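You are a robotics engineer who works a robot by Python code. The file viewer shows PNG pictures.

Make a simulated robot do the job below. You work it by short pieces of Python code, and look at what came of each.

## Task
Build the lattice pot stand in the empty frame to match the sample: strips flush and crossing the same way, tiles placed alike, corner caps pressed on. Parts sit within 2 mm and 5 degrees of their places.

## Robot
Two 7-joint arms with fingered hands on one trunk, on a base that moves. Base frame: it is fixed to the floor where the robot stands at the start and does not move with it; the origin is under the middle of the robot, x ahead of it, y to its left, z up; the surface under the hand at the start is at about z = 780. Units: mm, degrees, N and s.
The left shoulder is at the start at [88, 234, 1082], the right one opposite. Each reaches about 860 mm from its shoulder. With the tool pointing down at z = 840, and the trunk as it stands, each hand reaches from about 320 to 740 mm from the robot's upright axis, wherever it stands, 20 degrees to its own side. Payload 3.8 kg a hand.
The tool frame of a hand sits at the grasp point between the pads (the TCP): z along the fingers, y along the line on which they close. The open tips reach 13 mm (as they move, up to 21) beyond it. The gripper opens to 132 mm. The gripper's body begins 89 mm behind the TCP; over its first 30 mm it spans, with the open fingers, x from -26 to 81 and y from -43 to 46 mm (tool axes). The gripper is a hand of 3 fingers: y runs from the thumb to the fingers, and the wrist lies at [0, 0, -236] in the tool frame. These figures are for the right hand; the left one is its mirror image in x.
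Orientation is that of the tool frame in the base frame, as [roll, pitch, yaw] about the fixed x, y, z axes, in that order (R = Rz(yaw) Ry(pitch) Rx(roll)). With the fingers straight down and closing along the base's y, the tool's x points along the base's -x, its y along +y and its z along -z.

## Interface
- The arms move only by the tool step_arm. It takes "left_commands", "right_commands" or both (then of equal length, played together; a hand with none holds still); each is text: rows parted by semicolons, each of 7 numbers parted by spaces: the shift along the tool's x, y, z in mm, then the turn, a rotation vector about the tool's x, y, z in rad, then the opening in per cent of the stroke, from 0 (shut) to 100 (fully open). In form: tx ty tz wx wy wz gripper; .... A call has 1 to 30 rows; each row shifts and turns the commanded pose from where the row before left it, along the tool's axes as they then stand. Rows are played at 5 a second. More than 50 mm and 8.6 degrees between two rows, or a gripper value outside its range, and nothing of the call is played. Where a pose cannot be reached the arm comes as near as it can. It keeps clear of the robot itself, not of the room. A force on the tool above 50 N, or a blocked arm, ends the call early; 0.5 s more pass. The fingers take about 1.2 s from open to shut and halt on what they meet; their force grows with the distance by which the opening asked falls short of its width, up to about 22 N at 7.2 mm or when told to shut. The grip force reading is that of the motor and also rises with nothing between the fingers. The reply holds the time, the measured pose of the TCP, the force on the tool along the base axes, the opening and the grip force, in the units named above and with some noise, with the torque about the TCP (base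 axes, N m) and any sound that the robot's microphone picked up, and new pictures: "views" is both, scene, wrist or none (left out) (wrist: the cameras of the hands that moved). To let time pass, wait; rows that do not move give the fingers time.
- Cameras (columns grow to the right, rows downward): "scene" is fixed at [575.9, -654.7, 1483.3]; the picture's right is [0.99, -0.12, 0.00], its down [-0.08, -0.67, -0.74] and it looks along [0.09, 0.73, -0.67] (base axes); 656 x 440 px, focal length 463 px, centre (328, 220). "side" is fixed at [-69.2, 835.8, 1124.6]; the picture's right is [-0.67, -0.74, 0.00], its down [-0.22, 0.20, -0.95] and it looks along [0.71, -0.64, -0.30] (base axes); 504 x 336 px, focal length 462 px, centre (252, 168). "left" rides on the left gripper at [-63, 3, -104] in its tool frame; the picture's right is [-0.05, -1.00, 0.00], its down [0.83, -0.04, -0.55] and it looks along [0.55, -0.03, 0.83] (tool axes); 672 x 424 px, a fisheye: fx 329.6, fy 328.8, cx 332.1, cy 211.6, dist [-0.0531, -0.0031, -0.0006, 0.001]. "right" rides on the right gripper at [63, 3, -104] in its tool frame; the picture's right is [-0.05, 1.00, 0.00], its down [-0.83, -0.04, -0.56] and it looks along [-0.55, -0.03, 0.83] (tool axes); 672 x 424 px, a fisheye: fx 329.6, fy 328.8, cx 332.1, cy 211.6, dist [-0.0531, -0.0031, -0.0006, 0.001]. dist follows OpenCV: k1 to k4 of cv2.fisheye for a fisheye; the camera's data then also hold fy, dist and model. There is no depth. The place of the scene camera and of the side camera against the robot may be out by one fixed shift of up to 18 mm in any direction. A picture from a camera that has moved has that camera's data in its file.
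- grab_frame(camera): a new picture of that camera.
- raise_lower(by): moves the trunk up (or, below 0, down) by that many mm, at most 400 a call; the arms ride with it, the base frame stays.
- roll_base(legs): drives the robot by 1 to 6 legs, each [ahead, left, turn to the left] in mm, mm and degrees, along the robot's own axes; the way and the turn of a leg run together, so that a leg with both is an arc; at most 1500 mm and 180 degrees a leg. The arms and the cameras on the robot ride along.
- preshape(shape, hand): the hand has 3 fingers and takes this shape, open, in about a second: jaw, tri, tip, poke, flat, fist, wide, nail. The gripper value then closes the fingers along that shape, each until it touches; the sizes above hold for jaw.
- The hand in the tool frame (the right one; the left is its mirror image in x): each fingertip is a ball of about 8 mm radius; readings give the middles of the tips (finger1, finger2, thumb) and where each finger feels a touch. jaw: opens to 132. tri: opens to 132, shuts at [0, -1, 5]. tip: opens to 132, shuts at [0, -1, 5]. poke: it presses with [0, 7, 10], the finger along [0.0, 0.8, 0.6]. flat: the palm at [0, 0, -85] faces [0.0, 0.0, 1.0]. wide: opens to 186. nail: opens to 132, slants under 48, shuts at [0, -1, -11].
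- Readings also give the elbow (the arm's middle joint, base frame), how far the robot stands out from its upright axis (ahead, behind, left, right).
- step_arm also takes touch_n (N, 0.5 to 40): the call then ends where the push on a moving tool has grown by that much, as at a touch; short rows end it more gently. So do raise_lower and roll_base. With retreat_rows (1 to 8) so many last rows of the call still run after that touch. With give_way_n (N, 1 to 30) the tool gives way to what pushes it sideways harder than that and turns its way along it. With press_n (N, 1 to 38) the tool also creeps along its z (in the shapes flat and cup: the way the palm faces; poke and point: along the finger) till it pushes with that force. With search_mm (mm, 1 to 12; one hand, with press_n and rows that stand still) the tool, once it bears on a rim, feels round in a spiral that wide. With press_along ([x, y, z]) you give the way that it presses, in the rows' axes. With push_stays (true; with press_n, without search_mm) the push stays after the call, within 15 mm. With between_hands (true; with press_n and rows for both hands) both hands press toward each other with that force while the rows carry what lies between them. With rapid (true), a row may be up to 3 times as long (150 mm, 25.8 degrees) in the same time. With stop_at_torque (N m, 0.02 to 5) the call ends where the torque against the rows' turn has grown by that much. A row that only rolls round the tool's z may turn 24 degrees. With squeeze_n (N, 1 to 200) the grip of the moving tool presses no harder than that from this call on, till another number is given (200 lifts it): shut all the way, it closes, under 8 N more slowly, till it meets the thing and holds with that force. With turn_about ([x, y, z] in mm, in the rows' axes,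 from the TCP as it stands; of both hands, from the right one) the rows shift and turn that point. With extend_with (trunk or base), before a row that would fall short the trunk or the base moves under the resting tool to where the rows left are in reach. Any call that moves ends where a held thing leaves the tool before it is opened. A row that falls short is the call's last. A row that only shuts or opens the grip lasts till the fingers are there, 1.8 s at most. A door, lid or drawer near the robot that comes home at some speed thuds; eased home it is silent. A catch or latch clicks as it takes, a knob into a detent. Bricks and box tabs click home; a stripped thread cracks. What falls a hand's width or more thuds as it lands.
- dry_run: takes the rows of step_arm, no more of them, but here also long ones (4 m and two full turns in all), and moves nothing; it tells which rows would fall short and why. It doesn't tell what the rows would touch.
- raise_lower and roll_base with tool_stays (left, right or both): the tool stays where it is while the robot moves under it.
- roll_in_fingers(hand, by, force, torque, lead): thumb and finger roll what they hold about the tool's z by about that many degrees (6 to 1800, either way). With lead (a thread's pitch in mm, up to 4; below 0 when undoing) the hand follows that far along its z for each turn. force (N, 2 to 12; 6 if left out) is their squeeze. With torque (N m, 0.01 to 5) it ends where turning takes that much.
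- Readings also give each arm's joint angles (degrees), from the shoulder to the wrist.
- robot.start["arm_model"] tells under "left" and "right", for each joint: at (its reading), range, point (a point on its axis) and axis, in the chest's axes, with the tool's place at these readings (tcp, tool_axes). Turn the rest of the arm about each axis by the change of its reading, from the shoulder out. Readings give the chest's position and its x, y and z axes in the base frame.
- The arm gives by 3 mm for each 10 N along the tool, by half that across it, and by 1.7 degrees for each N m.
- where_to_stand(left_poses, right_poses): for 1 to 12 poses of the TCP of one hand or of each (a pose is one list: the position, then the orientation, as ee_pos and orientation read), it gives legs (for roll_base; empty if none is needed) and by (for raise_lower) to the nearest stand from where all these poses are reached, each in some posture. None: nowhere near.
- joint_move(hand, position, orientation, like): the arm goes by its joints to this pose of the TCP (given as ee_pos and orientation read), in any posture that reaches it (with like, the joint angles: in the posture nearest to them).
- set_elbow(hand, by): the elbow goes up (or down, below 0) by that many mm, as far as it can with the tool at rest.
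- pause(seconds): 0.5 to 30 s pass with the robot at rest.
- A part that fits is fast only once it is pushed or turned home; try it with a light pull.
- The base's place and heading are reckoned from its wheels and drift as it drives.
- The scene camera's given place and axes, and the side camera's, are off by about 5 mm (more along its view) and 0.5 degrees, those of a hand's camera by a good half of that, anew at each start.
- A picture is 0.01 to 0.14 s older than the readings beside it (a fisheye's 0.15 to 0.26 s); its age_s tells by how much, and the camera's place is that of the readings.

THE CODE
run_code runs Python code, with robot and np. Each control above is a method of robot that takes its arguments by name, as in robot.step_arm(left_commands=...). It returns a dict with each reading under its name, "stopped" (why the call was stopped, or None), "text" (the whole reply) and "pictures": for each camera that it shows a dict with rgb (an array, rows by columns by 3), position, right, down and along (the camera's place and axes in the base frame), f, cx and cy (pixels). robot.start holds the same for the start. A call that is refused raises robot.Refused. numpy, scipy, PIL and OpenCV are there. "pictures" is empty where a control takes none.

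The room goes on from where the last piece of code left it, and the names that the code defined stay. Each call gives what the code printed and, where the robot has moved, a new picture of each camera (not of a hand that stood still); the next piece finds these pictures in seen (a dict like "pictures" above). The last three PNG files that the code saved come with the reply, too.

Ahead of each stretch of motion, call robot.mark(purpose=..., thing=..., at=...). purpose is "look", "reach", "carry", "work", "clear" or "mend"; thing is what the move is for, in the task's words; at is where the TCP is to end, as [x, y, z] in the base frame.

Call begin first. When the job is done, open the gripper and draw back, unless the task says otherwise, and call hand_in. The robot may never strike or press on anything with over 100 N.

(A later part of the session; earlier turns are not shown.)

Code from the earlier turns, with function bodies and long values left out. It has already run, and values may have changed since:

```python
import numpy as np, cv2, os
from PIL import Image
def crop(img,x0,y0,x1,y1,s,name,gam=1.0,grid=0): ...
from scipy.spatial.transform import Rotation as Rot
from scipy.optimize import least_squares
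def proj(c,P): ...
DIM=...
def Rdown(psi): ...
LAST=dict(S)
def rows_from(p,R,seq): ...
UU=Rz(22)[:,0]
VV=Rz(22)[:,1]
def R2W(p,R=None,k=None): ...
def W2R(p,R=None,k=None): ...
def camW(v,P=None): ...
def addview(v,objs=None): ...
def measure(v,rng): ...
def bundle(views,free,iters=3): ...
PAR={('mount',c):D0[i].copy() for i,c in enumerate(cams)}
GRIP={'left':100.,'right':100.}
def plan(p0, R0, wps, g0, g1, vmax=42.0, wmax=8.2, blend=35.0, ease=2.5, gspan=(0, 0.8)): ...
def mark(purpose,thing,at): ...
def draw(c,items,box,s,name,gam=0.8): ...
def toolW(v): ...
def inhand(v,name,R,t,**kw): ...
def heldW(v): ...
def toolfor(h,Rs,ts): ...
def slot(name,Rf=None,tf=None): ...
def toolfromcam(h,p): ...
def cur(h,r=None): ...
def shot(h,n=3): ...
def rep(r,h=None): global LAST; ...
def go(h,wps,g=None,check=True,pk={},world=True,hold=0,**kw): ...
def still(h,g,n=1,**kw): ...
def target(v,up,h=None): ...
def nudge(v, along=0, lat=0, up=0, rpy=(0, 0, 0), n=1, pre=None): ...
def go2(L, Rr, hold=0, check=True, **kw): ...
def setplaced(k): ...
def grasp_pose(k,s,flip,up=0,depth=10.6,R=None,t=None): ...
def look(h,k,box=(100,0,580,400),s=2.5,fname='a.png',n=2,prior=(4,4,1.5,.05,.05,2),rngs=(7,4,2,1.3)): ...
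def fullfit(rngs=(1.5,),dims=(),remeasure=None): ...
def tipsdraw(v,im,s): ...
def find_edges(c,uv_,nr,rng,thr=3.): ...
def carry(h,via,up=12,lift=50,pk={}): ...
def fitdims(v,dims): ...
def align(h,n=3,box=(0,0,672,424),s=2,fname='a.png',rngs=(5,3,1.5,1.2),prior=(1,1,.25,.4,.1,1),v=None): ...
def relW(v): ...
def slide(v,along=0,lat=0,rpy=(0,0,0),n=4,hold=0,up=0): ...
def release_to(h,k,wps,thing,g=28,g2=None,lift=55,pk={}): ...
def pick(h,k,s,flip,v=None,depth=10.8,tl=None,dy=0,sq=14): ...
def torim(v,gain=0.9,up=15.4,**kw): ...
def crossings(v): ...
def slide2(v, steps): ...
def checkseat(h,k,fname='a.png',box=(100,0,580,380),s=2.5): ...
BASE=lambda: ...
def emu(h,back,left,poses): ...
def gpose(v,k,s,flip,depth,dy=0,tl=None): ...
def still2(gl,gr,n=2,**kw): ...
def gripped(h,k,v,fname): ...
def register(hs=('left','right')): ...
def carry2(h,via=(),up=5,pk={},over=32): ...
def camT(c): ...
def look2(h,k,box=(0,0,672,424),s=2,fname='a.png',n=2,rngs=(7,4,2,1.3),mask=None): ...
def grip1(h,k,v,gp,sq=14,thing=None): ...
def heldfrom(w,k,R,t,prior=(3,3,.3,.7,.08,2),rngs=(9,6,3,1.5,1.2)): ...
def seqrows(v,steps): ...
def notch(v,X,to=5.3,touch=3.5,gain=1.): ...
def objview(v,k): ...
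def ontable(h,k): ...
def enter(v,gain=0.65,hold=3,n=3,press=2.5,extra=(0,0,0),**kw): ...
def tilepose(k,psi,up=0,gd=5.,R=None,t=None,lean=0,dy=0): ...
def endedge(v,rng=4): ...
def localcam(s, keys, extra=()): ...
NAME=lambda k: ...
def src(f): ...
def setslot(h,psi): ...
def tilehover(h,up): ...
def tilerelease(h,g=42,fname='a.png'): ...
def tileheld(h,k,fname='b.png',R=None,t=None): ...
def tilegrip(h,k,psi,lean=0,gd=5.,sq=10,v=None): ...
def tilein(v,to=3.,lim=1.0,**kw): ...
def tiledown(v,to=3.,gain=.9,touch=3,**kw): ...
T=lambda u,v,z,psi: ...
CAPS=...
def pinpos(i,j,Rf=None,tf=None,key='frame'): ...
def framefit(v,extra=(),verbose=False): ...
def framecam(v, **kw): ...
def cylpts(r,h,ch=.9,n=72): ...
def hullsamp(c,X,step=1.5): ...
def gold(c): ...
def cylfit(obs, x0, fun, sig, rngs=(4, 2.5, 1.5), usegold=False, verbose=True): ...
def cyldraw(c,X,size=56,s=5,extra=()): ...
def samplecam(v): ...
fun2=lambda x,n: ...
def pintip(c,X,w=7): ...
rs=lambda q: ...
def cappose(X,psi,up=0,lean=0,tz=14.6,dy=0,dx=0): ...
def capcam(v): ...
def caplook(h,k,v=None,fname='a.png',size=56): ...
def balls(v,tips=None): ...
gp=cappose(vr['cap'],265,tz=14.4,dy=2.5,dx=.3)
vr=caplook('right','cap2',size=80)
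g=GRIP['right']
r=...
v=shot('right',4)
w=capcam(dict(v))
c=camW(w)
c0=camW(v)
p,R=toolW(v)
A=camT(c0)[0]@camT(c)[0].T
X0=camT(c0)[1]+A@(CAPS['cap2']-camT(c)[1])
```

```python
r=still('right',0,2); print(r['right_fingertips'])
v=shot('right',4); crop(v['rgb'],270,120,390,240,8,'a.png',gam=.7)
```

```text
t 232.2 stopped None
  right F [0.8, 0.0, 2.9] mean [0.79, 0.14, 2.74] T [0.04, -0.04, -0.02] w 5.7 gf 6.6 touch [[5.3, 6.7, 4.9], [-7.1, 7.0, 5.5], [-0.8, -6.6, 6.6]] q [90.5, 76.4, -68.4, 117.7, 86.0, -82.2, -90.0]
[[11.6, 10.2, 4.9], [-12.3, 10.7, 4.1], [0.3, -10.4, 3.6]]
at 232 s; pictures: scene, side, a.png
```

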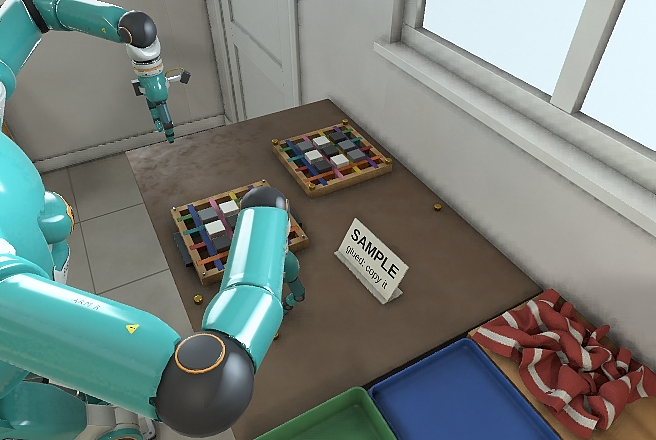

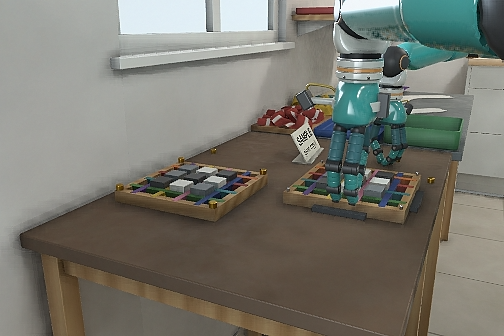

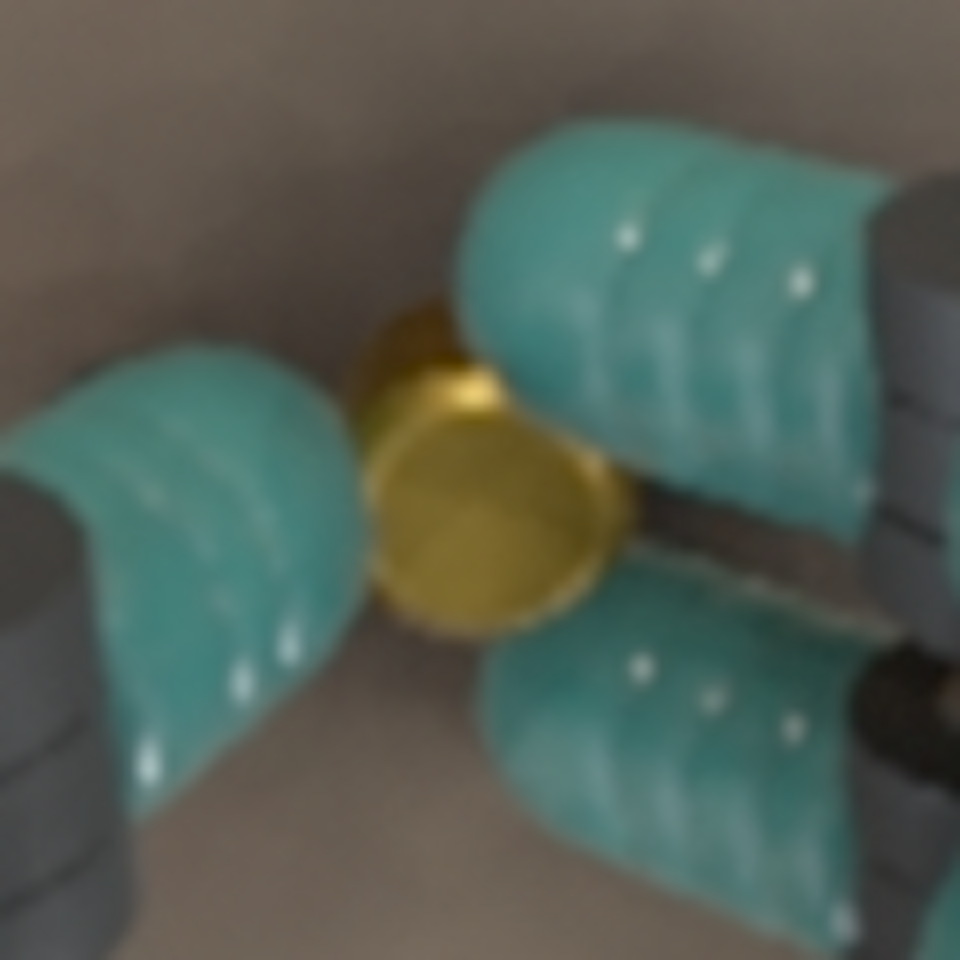

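```python
def tipmask(v,rad=(9.0,0,9.2)):
    c=camW(v); p,R=toolW(v); m=np.zeros((424,672),np.uint8); im=v['f32']
    teal=(im[...,1]>1.18*im[...,0])&(im[...,2]>1.05*im[...,0])
    u=proj(c,(p+R@np.array([-7,9,5.]))[None])[0]; Y,X=np.mgrid[:424,:672]
    teal&=~((X>u[0]-16)&(Y>u[1]-9))     # finger 2 lies behind the cap
    return cv2.dilate(teal.astype(np.uint8),np.ones((5,5),np.uint8))>0
def capfun(p,R,t0,R0):
    # x: shift of the top's middle (tool), tilt about tool x,y
    def f(x,n=0):
        Rc=Rot.from_rotvec(np.radians([x[3],x[4],0])).as_matrix()@R0; top=t0+R0[:,2]*DIM['ch']+x[:3]
        return ((cylpts(DIM['cr'],DIM['ch'])-[0,0,DIM['ch']])@Rc.T+top)@R.T+p
    return f
def capinhand(v,t0,R0,sig=(1.5,1.5,.3,2,2),rngs=(3,2,1.3),fname='a.png'):
    c=dict(camW(v)); p,R=toolW(v); c['cmask']=tipmask(v); f=capfun(p,R,t0,R0)
    x=cylfit([c],np.zeros(5),f,sig,rngs=rngs)
    Rc=Rot.from_rotvec(np.radians([x[3],x[4],0])).as_matrix()@R0; t=t0+R0[:,2]*DIM['ch']+x[:3]-Rc[:,2]*DIM['ch']
    if fname: Image.fromarray(cyldraw(c,f(x),size=90,s=9)).save(fname)
    print('cap bottom in tool',t.round(2),'axis',Rc[:,2].round(3)); return t,Rc
p,R=toolW(v); CH=capinhand(v,np.array([0,2.8,14.7]),R.T@np.eye(3),sig=(1.5,1.5,.1,1,1),fname='b.png')
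def pinpose(i,j,psi,up,CH,Rf=None,tf=None):
    t,Rc=CH; ax=Rc[:,2]; R0=Rdown(psi); a=R0@ax; w=np.cross(a,[0,0,1.]); Rg=Rot.from_rotvec(w/max(np.linalg.norm(w),1e-9)*np.arcsin(np.linalg.norm(w))).as_matrix()@R0
    return pinpos(i,j,Rf,tf)+[0,0,up]-Rg@t,Rg
pr,Rr_=R2W(*cur('right')); ph,Rh=pinpose(1,-1,265,16,CH)
mark('carry','corner cap',pinpose(1,-1,265,0,CH)[0])
p0,R0=cur('right'); seq=[(p0+[0,0,6],R0,0),(p0+[0,0,14],R0,0)]
seq+=plan(seq[-1][0],R0,[W2R(pr+[0,0,52],Rr_),W2R(ph+[0,0,20],Rh),W2R(ph,Rh)],0,0,vmax=34,blend=22); seq+=[seq[-1]]*2
rows=rows_from(p0,R0,seq); d=robot.dry_run(right_commands=rows)['text']; print(d)
if d.startswith('every row'):
    r=robot.step_arm(right_commands=rows); rep(r,'right'); print(r['right_fingertips'])
    v=shot('right',4); crop(v['rgb'],270,120,390,240,8,'a.png',gam=.7)
```

```text
cyl n 41 res 0.15 x [ 0.63 -0.25  0.02 -5.23 -1.5 ] sd [0.26 0.21 0.13 2.65 2.86]
cap bottom in tool [ 0.35  3.55 14.67] axis [ 0.032 -0.092 -0.995]
every row is in reach
right fingertips at the last pose, as now bent (base frame): [[583.0, 23.0, 828.0], [586.0, 47.0, 827.0], [605.0, 33.0, 831.0]]
t 234.9 stopped None
  right F [-0.1, 0.4, -0.3] mean [-0.17, 0.67, -0.36] T [0.0, -0.01, 0.01] w 4.5 gf 5.9 touch [[6.7, 6.9, 4.7], [-6.5, 6.6, 5.0], [0.7, -4.8, 6.1]] q [105.1, 46.6, -70.7, 85.9, 82.2, -91.4, -90.7]
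[[11.6, 10.2, 4.9], [-12.3, 10.7, 4.1], [0.3, -10.4, 3.6]]
at 235 s; pictures: scene, right, side, b.png, a.png
```

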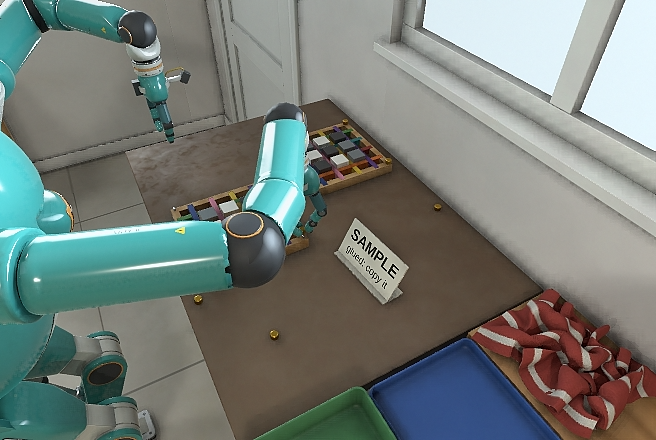

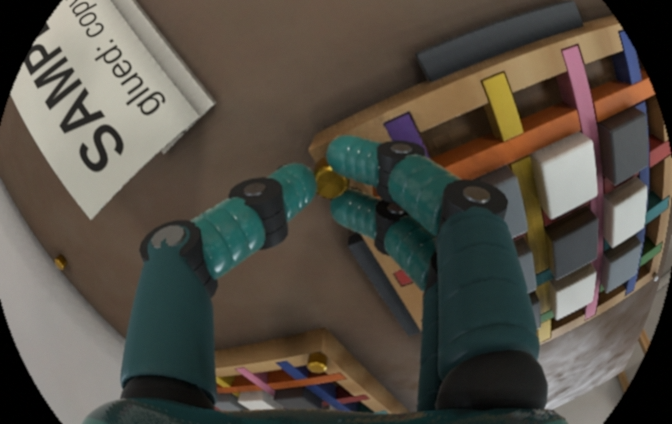

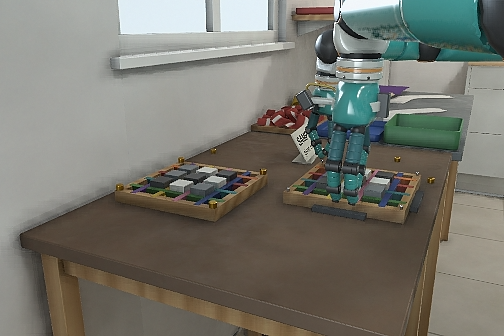

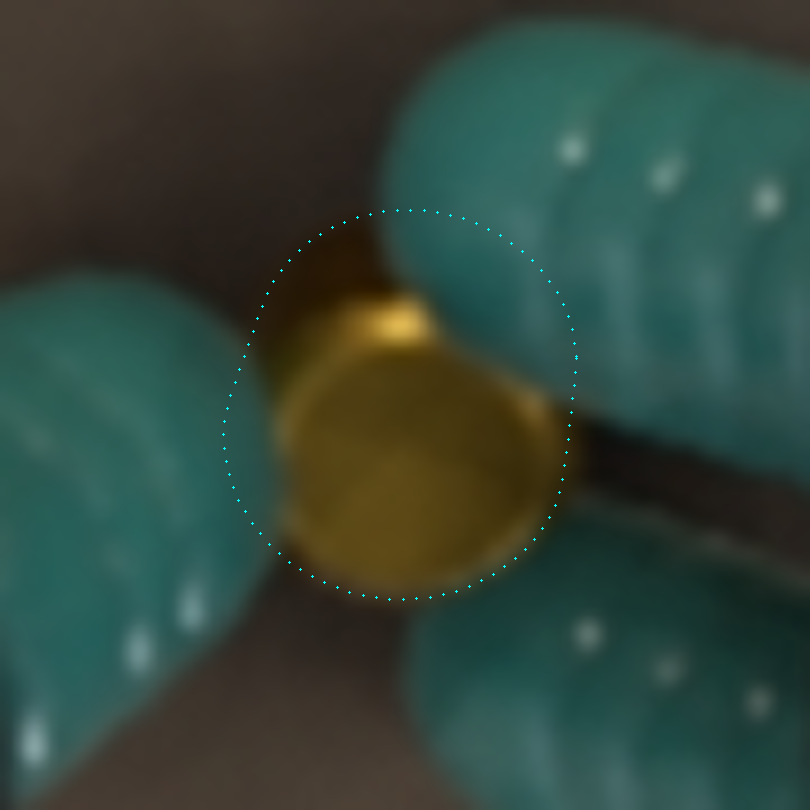

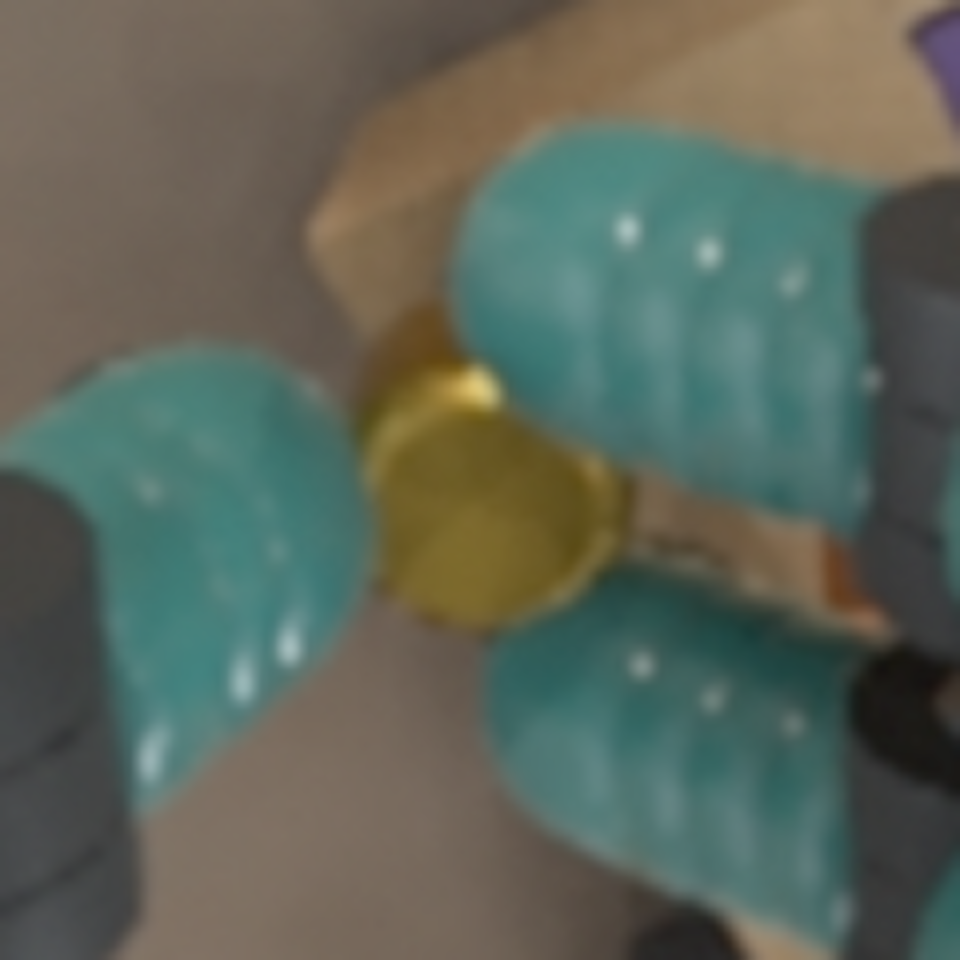

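```python
def cylfit(obs,x0,fun,sig,rngs=(4,2.5,1.5),usegold=False,verbose=True,spx=.6):
    x0=np.array(x0,float); x=x0.copy(); sig=np.array(sig,float)
    for rng in rngs:
        D=[]
        for n,c in enumerate(obs):
            a,b,f,p,nr=hullsamp(c,fun(x,n)); m,ok,_=find_edges({'f32':gold(c),'rgb':0} if usegold else c,p,nr,rng,2.5)
            if 'cmask' in c: ok&=~c['cmask'][np.clip(p[:,1].round().astype(int),0,423),np.clip(p[:,0].round().astype(int),0,671)]
            D.append((a[ok],b[ok],f[ok],m[ok],nr[ok]))
        def res(x):
            o=[]
            for n,(c,(a,b,f,m,nr)) in enumerate(zip(obs,D)):
                X=fun(x,n); o.append(((proj(c,X[a]+(X[b]-X[a])*f[:,None])-m)*nr).sum(1))
            return np.concatenate(o)
        for it in range(3):
            w=1/np.sqrt(1+(res(x)/(.4*rng))**2)
            s=least_squares(lambda x:np.r_[res(x)*w/spx,(x-x0)/sig],x); x=s.x
    sd=np.sqrt(np.diag(np.linalg.inv(s.jac.T@s.jac))); cylfit.D=D
    if verbose: print('cyl n',len(s.fun)-len(x),'res %.2f'%np.median(np.abs(res(x))),'x',x.round(2),'sd',sd.round(2))
    return x
v=shot('right',8); Rl=np.diag([1.,-1,-1])
for sg in((1.5,1.5,.3,.1,.1),(1.5,1.5,.5,3,3),(1.5,1.5,1,10,10)):
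    C1=capinhand(v,np.array([0,2.8,14.7]),Rl,sig=sg,fname=None)
CH=capinhand(v,np.array([0,2.8,14.7]),Rl,sig=(1.5,1.5,.4,1,1),fname=None)
c=camW(v); p,R=toolW(v); X=cylpts(DIM['cr'],DIM['ch'])@CH[1].T@R.T+p+R@CH[0]
im=cyldraw(c,X,size=80,s=11); m0=hullsamp(c,X,1.5)[3].mean(0); im=(255*(im/255.)**.7).astype(np.uint8)
for q in cylfit.D[0][3]: cv2.circle(im,tuple(np.round((q-m0+40)*11).astype(int)),2,(255,0,0),-1)
Image.fromarray(im).save('a.png')
def capalign(v,ij,CH):
    Rf,tf=framefit(v,verbose=True); p,R=toolW(v); X=p+R@CH[0]; P=pinpos(*ij,Rf,tf); d=X-P; ax=Rf.T@R@CH[1][:,2]
    print('cap minus pin: u,v,up',np.r_[d@UU,d@VV,d[2]].round(2),'tool x,y',(R.T@d)[:2].round(2),'tilt deg',np.degrees(ax[:2]).round(1)); v['ff']=(Rf,tf); v['dd']=d; return v
v=capalign(v,(1,-1),CH); draw(c,[('frame',*v['ff'])],(0,0,672,424),2,'b.png')
```

```text
cyl n 43 res 0.62 x [ 0.87  0.73  0.28 -0.01 -0.01] sd [0.19 0.08 0.29 0.1  0.1 ]
cap bottom in tool [ 0.87  3.53 14.98] axis [ 0. -0. -1.]
cyl n 40 res 0.24 x [ 1.28  0.48  0.36 -3.45 -4.63] sd [0.36 0.14 0.47 1.52 2.08]
cap bottom in tool [ 0.4   3.94 15.01] axis [ 0.081 -0.06  -0.995]
cyl n 41 res 0.21 x [ 1.51  0.44  0.38 -2.37 -8.28] sd [0.63 0.16 0.86 2.08 2.56]
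cap bottom in tool [-0.06  3.69 14.96] axis [ 0.144 -0.041 -0.989]
cyl n 43 res 0.42 x [ 0.81  0.72  0.52 -1.45 -0.95] sd [0.25 0.1  0.36 0.82 0.95]
cap bottom in tool [ 0.63  3.8  15.21] axis [ 0.017 -0.025 -1.   ]
fit frame 351 res 0.13 d [ 0.981 -0.54   0.841  0.027 -0.042  0.128] sd [0.1   0.109 0.16  0.083 0.095 0.052]
cap minus pin: u,v,up [-1.69  0.89 14.19] tool x,y [0.37 0.6 ] tilt deg [-3.1  2.3]
at 235 s; pictures: a.png, b.png
```

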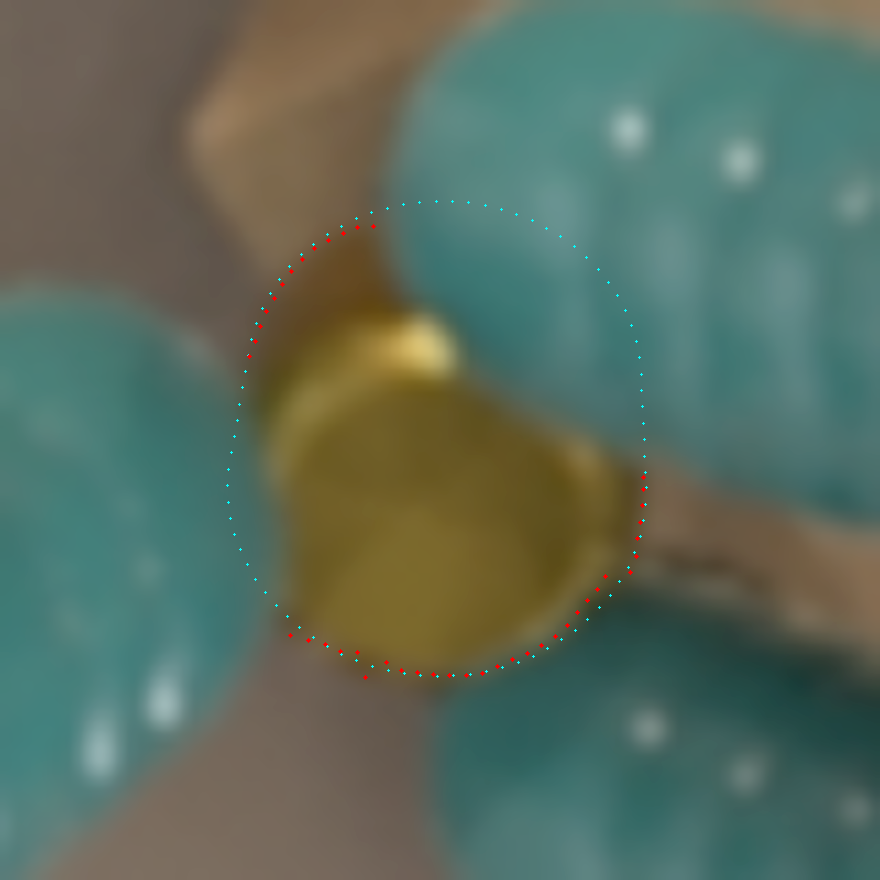

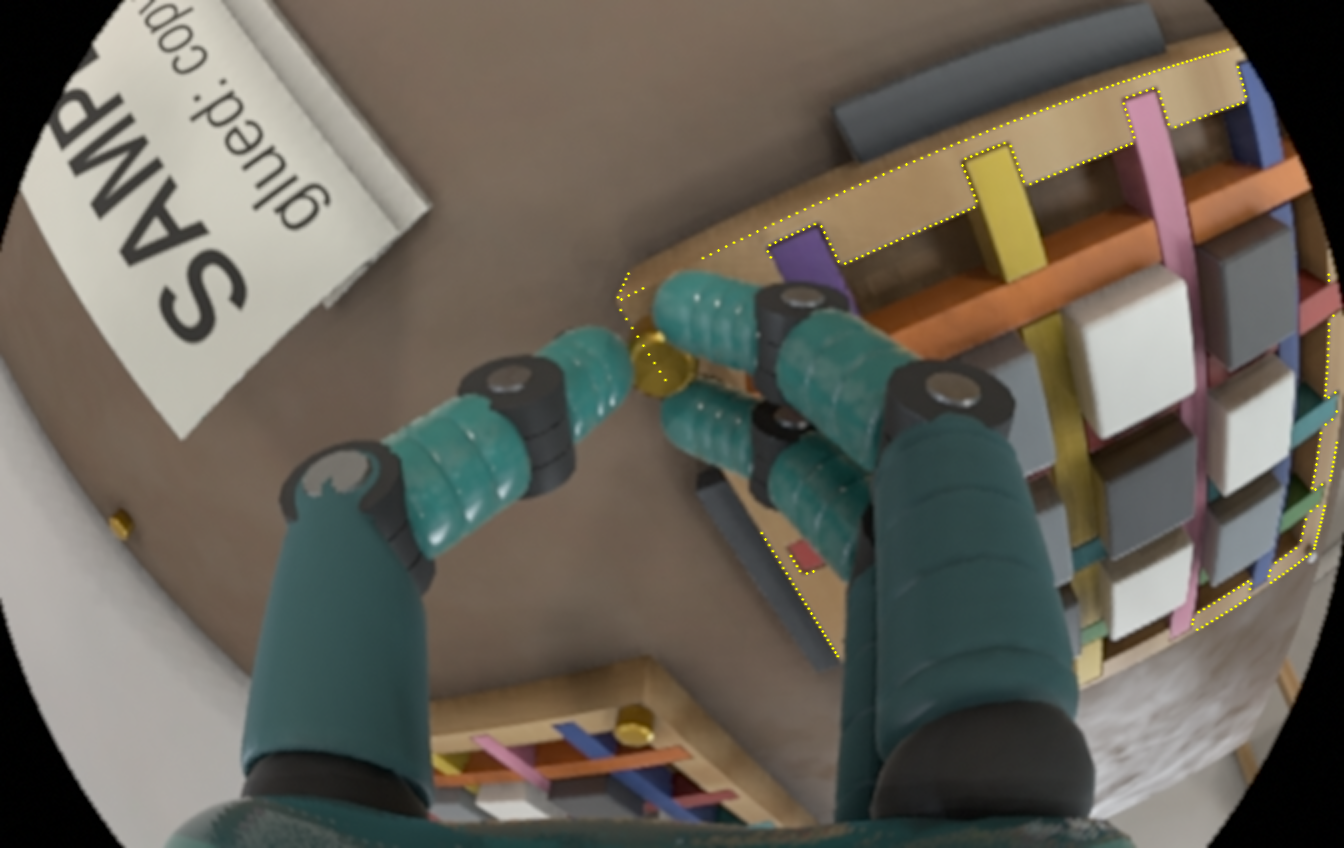

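```python
CH=(np.array([0.55,3.85,15.0]),Rot.from_rotvec(np.radians([-2,-.5,0])).as_matrix()@Rl)
def capmove(v,ij,CH,ups,gain=1.,level=True,nlat=2,**kw):
    p,R=toolW(v); X=p+R@CH[0]; P=pinpos(*ij,*v['ff']); d=X-P; a=R@CH[1][:,2]; w=np.cross(a,[0,0,1.])*(1 if level else 0); seq=[]
    for i,u in enumerate(ups):
        f=min(1,(i+1)/nlat); dR=Rot.from_rotvec(w*f).as_matrix(); Xi=np.r_[X[:2]-gain*f*d[:2],P[2]+u]; seq.append((Xi+dR@(p-X),dR@R,GRIP['right']))
    r=robot.step_arm(right_commands=rows_from(p,R,seq),**kw); rep(r,'right'); return r
def capcheck(ij,CH,fname='a.png'):
    v=shot('right',6); C=capinhand(v,*CH,sig=(1,1,.3,.5,.5),fname=None); v=capalign(v,ij,CH); v['C']=C
    c=camW(v); p,R=toolW(v); X=cylpts(DIM['cr'],DIM['ch'])@CH[1].T@R.T+p+R@CH[0]; P=pinpos(*ij,*v['ff'])
    im=cyldraw(c,X,size=110,s=8,extra=[cylpts(DIM['pr'],DIM['ph'])+P]); Image.fromarray((255*(im/255.)**.75).astype(np.uint8)).save(fname); return v
capmove(v,(1,-1),CH,[12,10,9,9,9],touch_n=2.5)
v=capcheck((1,-1),CH)
```

```text
t 236.0 stopped None
  right F [0.6, 0.4, -0.6] mean [-0.31, -0.22, 0.14] T [0.02, -0.01, 0.0] w 4.5 gf 5.3 touch [[5.9, 7.2, 4.7], [-4.7, 7.2, 5.3], [0.6, -5.3, 5.7]] q [103.9, 46.7, -69.6, 83.2, 84.4, -90.7, -93.8]
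cyl n 37 res 0.57 x [ 0.21  0.3   0.23 -0.35 -0.2 ] sd [0.19 0.1  0.29 0.48 0.5 ]
cap bottom in tool [ 0.72  4.22 15.23] axis [ 0.012 -0.041 -0.999]
fit frame 360 res 0.13 d [ 0.357 -0.181  0.746 -0.01  -0.027  0.067] sd [0.102 0.117 0.156 0.08  0.09  0.055]
cap minus pin: u,v,up [ 0.07 -0.33  8.48] tool x,y [ 0.36 -0.5 ] tilt deg [0.1 0.2]
at 236 s; pictures: scene, right, side, a.png
```

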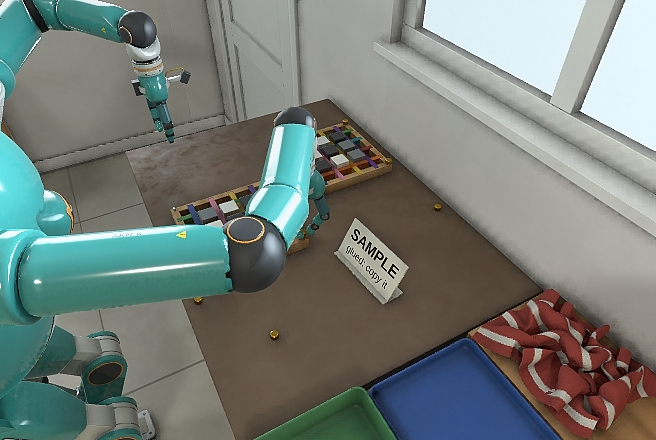

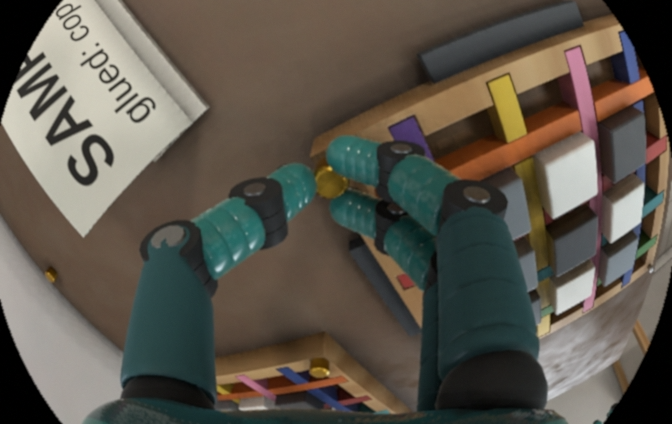

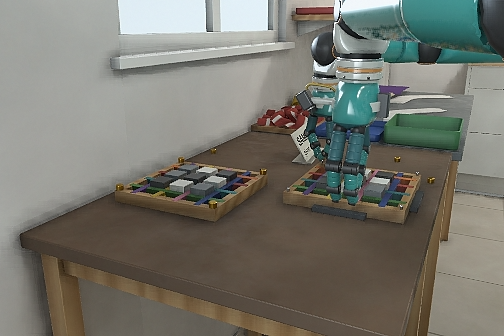

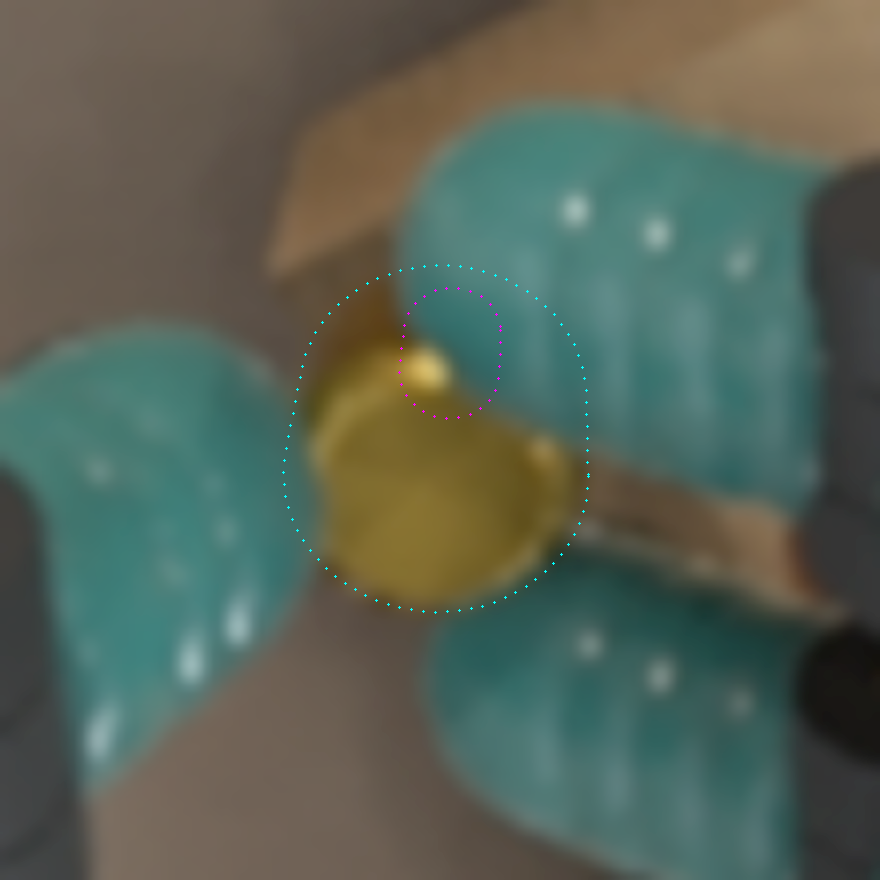

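```python
r=capmove(v,(1,-1),CH,[7.1,5.7,4.3,2.9,1.5,0,0],gain=.3,level=False,touch_n=3); print(r['text'][-400:])
v=capcheck((1,-1),CH)
```

```text
t 237.6 stopped None
  right F [0.2, -0.9, 1.2] mean None T [-0.01, 0.0, -0.02] w 4.5 gf 6.6 touch [[5.9, 7.5, 4.3], [-5.9, 7.0, 5.4], [-0.7, -5.2, 4.9]] q [103.3, 46.3, -69.9, 82.9, 83.8, -90.1, -93.9]
, 46.3, -69.9, 82.9, 83.8, -90.1, -93.9]
right_elbow: [514.2, -251.1, 1059.8]
right joints allow a turn about the tool's z of: [270.0, -70.0]
trunk travel left (down, up): [-379.0, 102.0]
robot x, y, heading: [21.2, -85.4, 22.0]
stands out: [630.0, 280.0, 594.0, 405.0]
chest position: [60.3, -72.1, 1079.5]
chest axes: [[0.8313, 0.3399, -0.4398], [-0.3784, 0.9256, 0.0001], [0.4071, 0.1664, 0.8981]]
cyl n 41 res 0.32 x [ 0.27 -0.23  0.14 -0.14 -0.1 ] sd [0.19 0.09 0.28 0.47 0.49]
cap bottom in tool [ 0.8   3.64 15.14] axis [ 0.01  -0.037 -0.999]
fit frame 336 res 0.13 d [ 0.418 -1.547  0.715 -0.037 -0.062  0.125] sd [0.1   0.124 0.147 0.082 0.087 0.057]
cap minus pin: u,v,up [0.31 0.34 0.91] tool x,y [-0.44 -0.16] tilt deg [0.1 0.1]
at 238 s; pictures: scene, right, side, a.png
```

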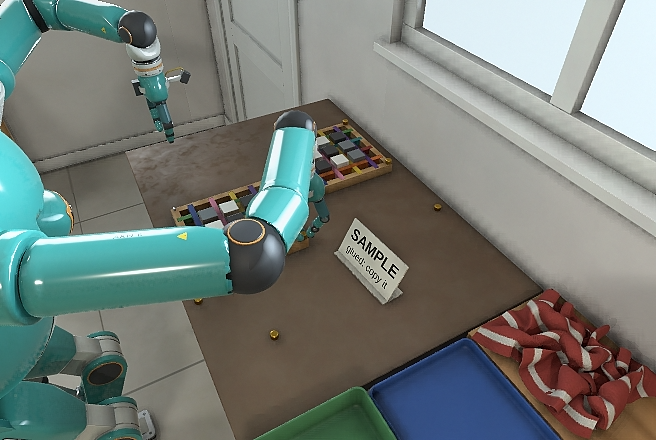

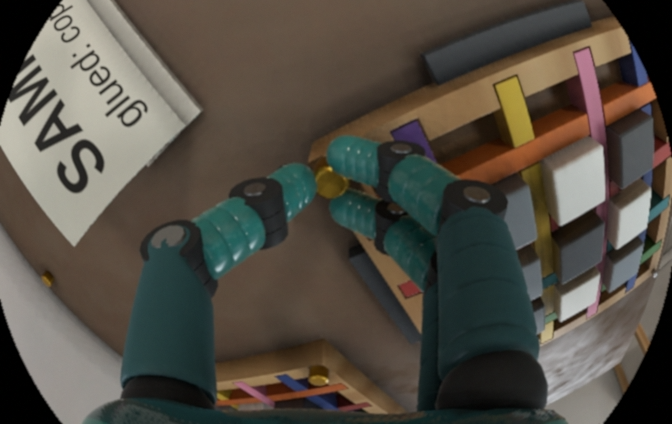

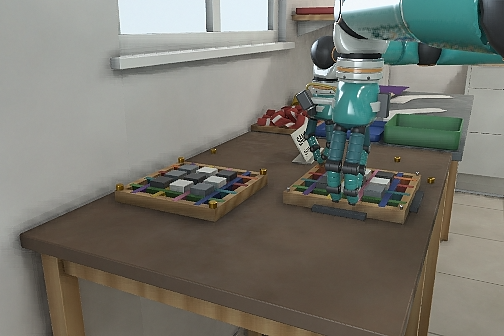

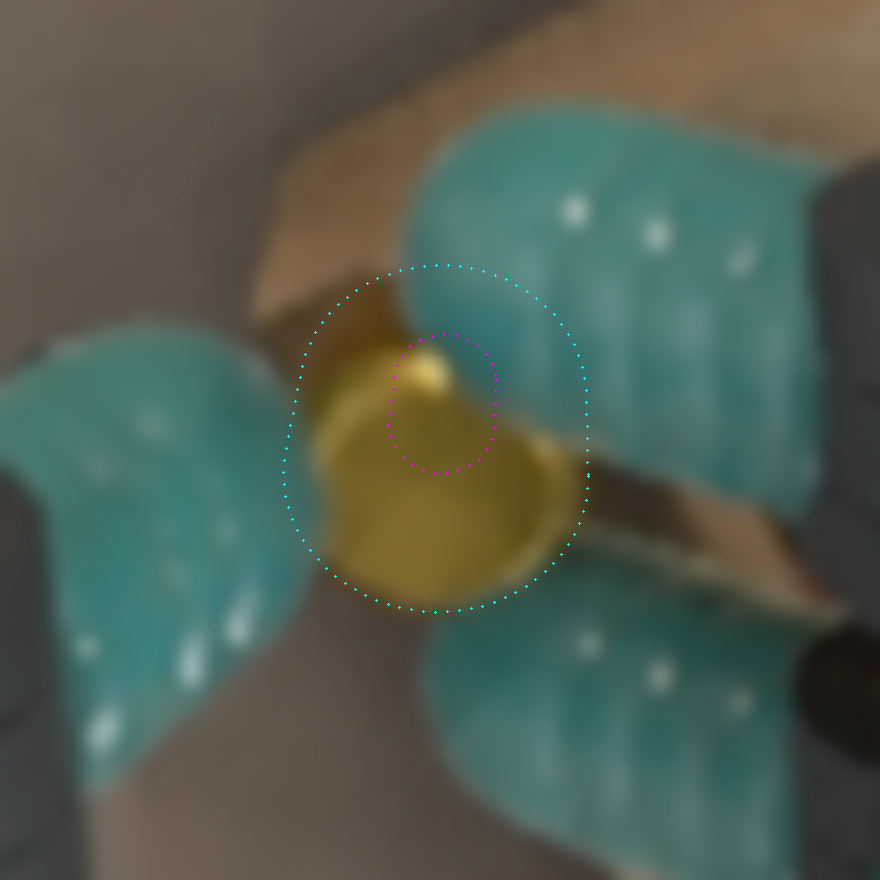

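```python
mark('work','corner cap',R2W(*cur('right'))[0]-[0,0,1])
r=robot.step_arm(right_commands='; '.join(['0 0 0 0 0 0 0']*4),press_n=14,squeeze_n=10); rep(r,'right'); print(r['right_fingertips']); print([k for k in r])
v=capcheck((1,-1),CH)
```

```text
t 238.9 stopped None
  right F [-2.6, -3.6, 12.7] mean [-0.73, -2.73, 9.49] T [0.09, 0.09, 0.05] w 5.6 gf 9.4 touch [[7.1, 7.0, 4.2], [-9.9, 7.1, 9.3], [-0.3, -4.4, 4.6]] q [102.9, 46.3, -69.8, 82.7, 83.5, -89.5, -94.2]
[[12.3, 8.7, 4.3], [-11.0, 8.6, 4.0], [0.5, -10.3, 4.1]]
['stopped', 'text', 't', 'left_ee_pos', 'left_orientation', 'left_wrist_force', 'left_mean force', 'left_wrist_torque', 'left_grip_width', 'left_grasp_force', 'left_shape', 'left_fingertips', 'left_joint angles', 'left_elbow', 'right_ee_pos', 'right_orientation', 'right_wrist_force', 'right_mean force', 'right_wrist_torque', 'right_grip_width', 'right_grasp_force', 'right_shape', 'right_fingertips', 'right_touch', 'right_joint angles', 'right_elbow', "right joints allow a turn about the tool's z of", 'trunk travel left (down, up)', 'robot x, y, heading', 'stands out', 'chest position', 'chest axes', 'pictures']
cyl n 35 res 0.48 x [-0.69  0.02 -0.08  0.16  0.02] sd [0.19 0.09 0.28 0.48 0.49]
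cap bottom in tool [-0.14  3.84 14.93] axis [ 0.008 -0.032 -0.999]
fit frame 323 res 0.11 d [ 1.411  0.612  0.021 -0.031  0.006  0.17 ] sd [0.101 0.126 0.144 0.082 0.087 0.058]
cap minus pin: u,v,up [ 0.39  0.38 -1.53] tool x,y [-0.52 -0.12] tilt deg [-0.1 -0.1]
at 239 s; pictures: scene, side, a.png
```

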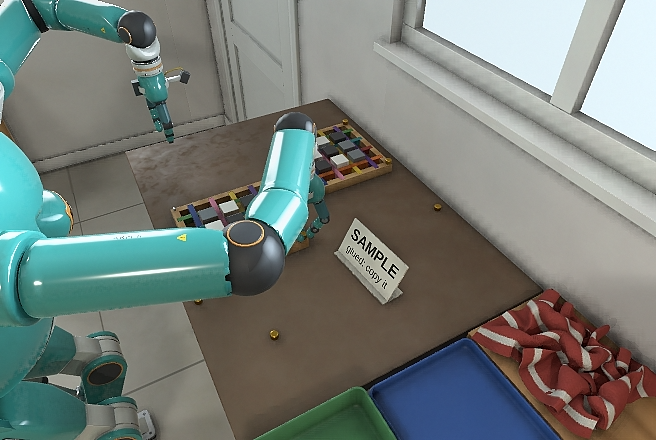

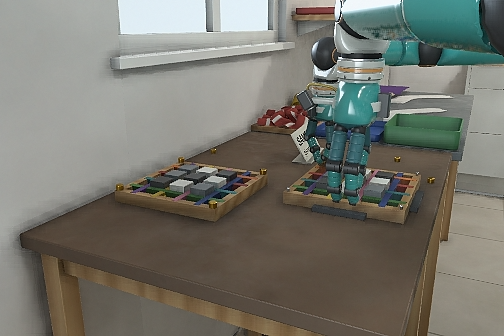

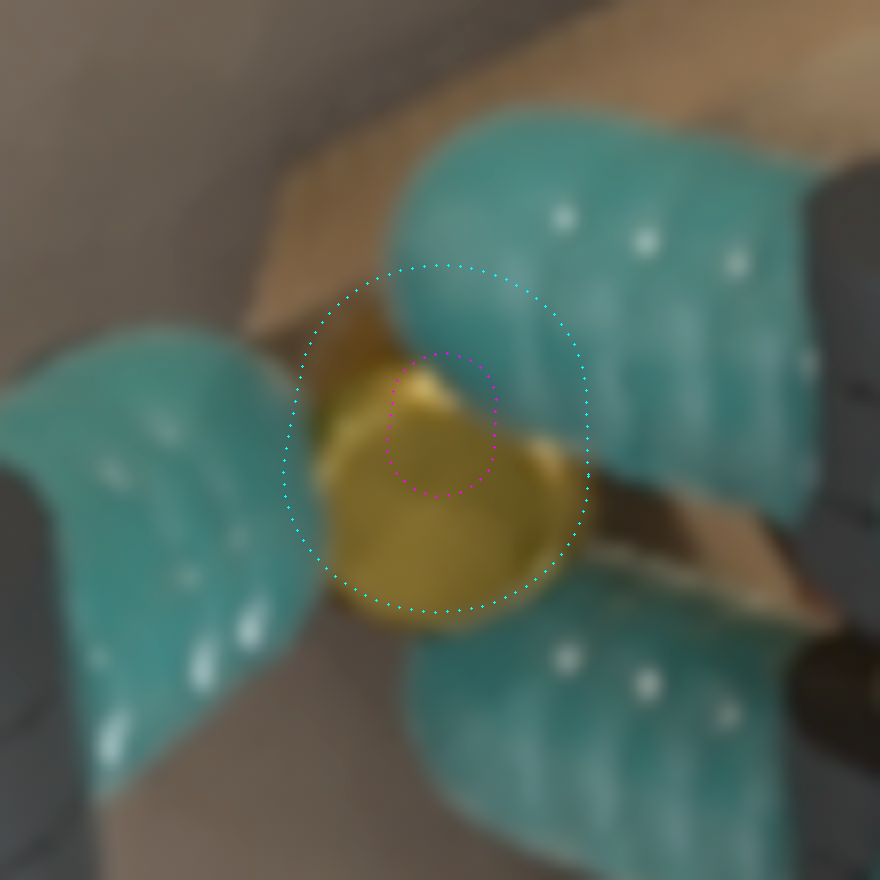

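```python
def capseat(v,ij,mask=True,fname='b.png',sig=(.3,.3,2,.5,.5),up0=0.3):
    Rf,tf=v['ff'] if 'ff' in v else framefit(v); c=dict(camW(v)); P=pinpos(*ij,Rf,tf)
    if mask: c['cmask']=tipmask(v)
    f=lambda x,n=0:cylpts(DIM['cr'],DIM['ch'])@Rot.from_rotvec(np.radians([x[3],x[4],0])).as_matrix().T+P+x[:3]
    x=cylfit([c],[0,0,up0,0,0],f,sig,rngs=(4,2.5,1.5,1.2))
    if fname: Image.fromarray((255*(cyldraw(c,f(x),size=80,s=9)/255.)**.75).astype(np.uint8)).save(fname)
    return x
capseat(v,(1,-1))
def zrows(dzs,g=0): return '; '.join('0 0 %.2f 0 0 0 %.2f'%(d,g) for d in dzs)
r=robot.step_arm(right_commands=zrows([-1.5,-1.5,0,0,0])); rep(r,'right'); print(r['right_ee_pos'])
v=capcheck((1,-1),CH); capseat(v,(1,-1),fname='c.png')
```

```text
cyl n 29 res 0.28 x [-0.01 -0.05  0.55 -0.03 -0.08] sd [0.11 0.26 0.46 0.5  0.47]
t 239.9 stopped None
  right F [-0.8, -2.3, 9.9] mean [-1.1, -2.8, 9.63] T [0.04, 0.07, 0.01] w 5.6 gf 10.0 touch [[6.5, 6.7, 3.9], [-8.6, 6.9, 6.4], [0.2, -3.3, 4.0]] q [102.9, 46.2, -69.7, 82.8, 83.5, -89.7, -94.1]
[597.0, 34.2, 817.3]
cyl n 36 res 0.39 x [-0.84 -0.05 -0.02  0.05 -0.04] sd [0.19 0.09 0.28 0.48 0.49]
cap bottom in tool [-0.3   3.79 14.98] axis [ 0.009 -0.034 -0.999]
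fit frame 323 res 0.12 d [ 1.316  0.773 -0.132 -0.065 -0.032  0.139] sd [0.103 0.126 0.145 0.082 0.087 0.059]
cap minus pin: u,v,up [ 0.63  0.23 -1.31] tool x,y [-0.5  -0.41] tilt deg [-0.1 -0.1]
cyl n 29 res 0.24 x [0.22 0.02 0.61 0.02 0.09] sd [0.11 0.26 0.46 0.5  0.47]
at 240 s; pictures: scene, side, b.png, a.png, c.png
```

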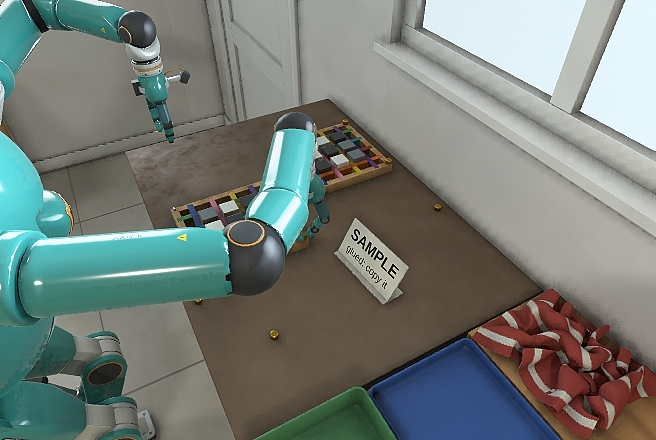

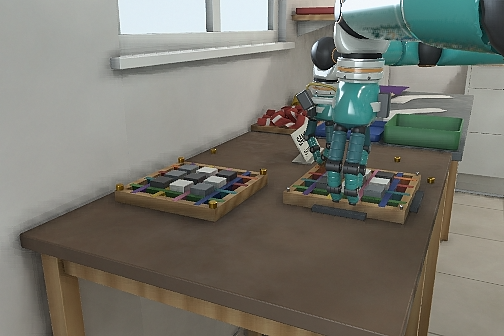

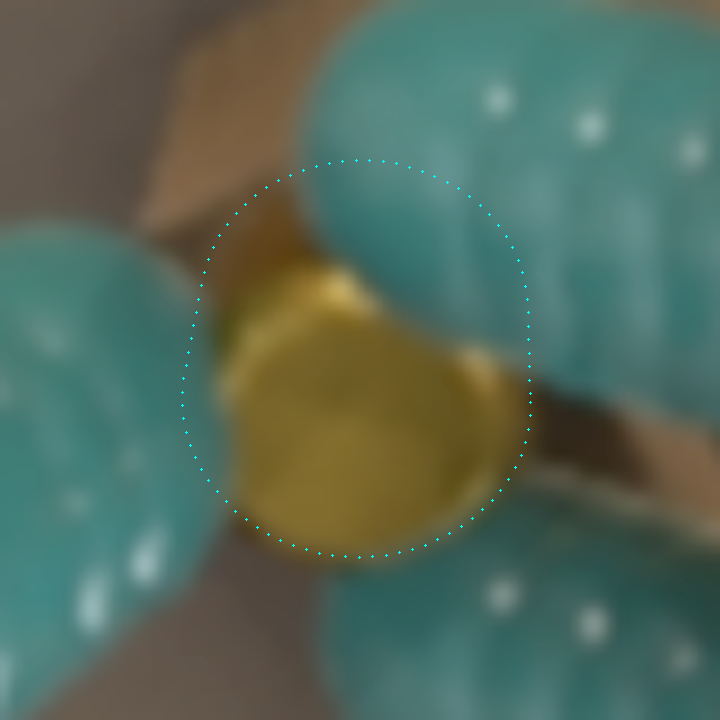

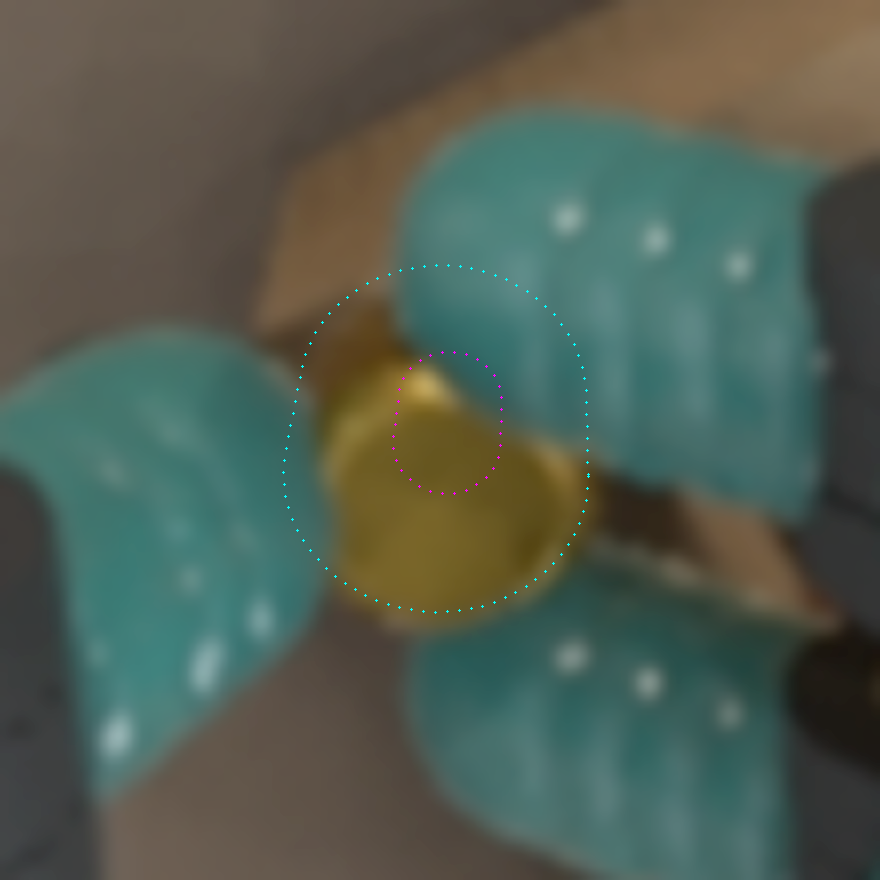

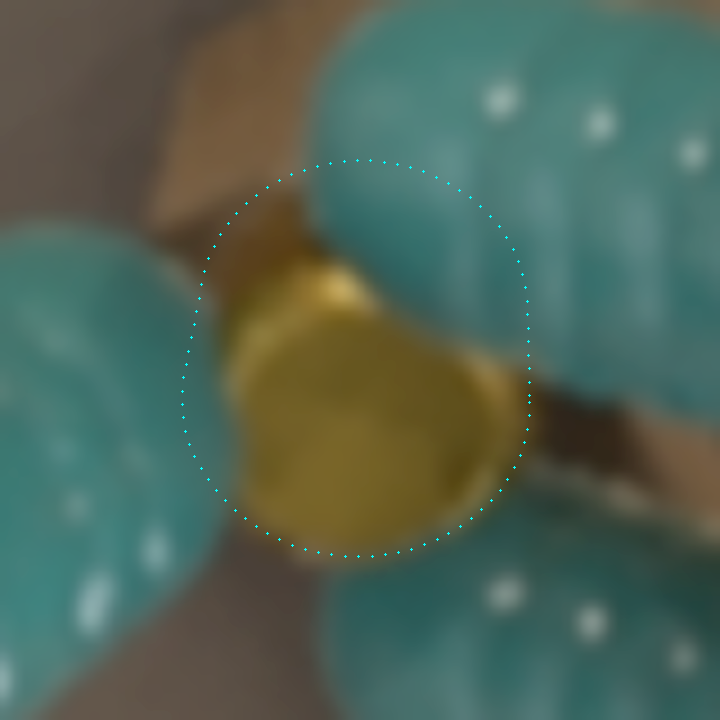

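```python
r=robot.step_arm(right_commands=zrows([-1.2,-1.2,-1,-.8,-.8,0,0]),touch_n=11.5); rep(r,'right'); print(r['right_ee_pos'])
v=capcheck((1,-1),CH); capseat(v,(1,-1),fname='c.png')
```

```text
t 241.5 stopped None
  right F [0.7, -0.2, 1.7] mean [0.79, -0.64, 1.05] T [-0.01, 0.0, 0.04] w 5.1 gf 10.5 touch [[6.0, 7.1, 3.8], [-5.8, 7.2, 4.8], [-0.1, -3.9, 5.5]] q [103.1, 46.3, -69.7, 82.8, 83.6, -90.1, -94.0]
[597.4, 33.0, 819.5]
cyl n 35 res 0.35 x [-0.44  0.02 -0.08  0.06  0.03] sd [0.19 0.1  0.28 0.48 0.49]
cap bottom in tool [ 0.12  3.86 14.92] axis [ 0.008 -0.034 -0.999]
fit frame 331 res 0.13 d [ 0.824 -1.533  0.44  -0.057 -0.069  0.168] sd [0.101 0.125 0.148 0.083 0.088 0.058]
cap minus pin: u,v,up [ 0.7  -0.01  0.13] tool x,y [-0.3  -0.63] tilt deg [0.1 0.1]
cyl n 31 res 0.34 x [ 0.09 -0.03  0.59 -0.   -0.09] sd [0.11 0.26 0.47 0.5  0.47]
at 242 s; pictures: scene, side, a.png, c.png
```

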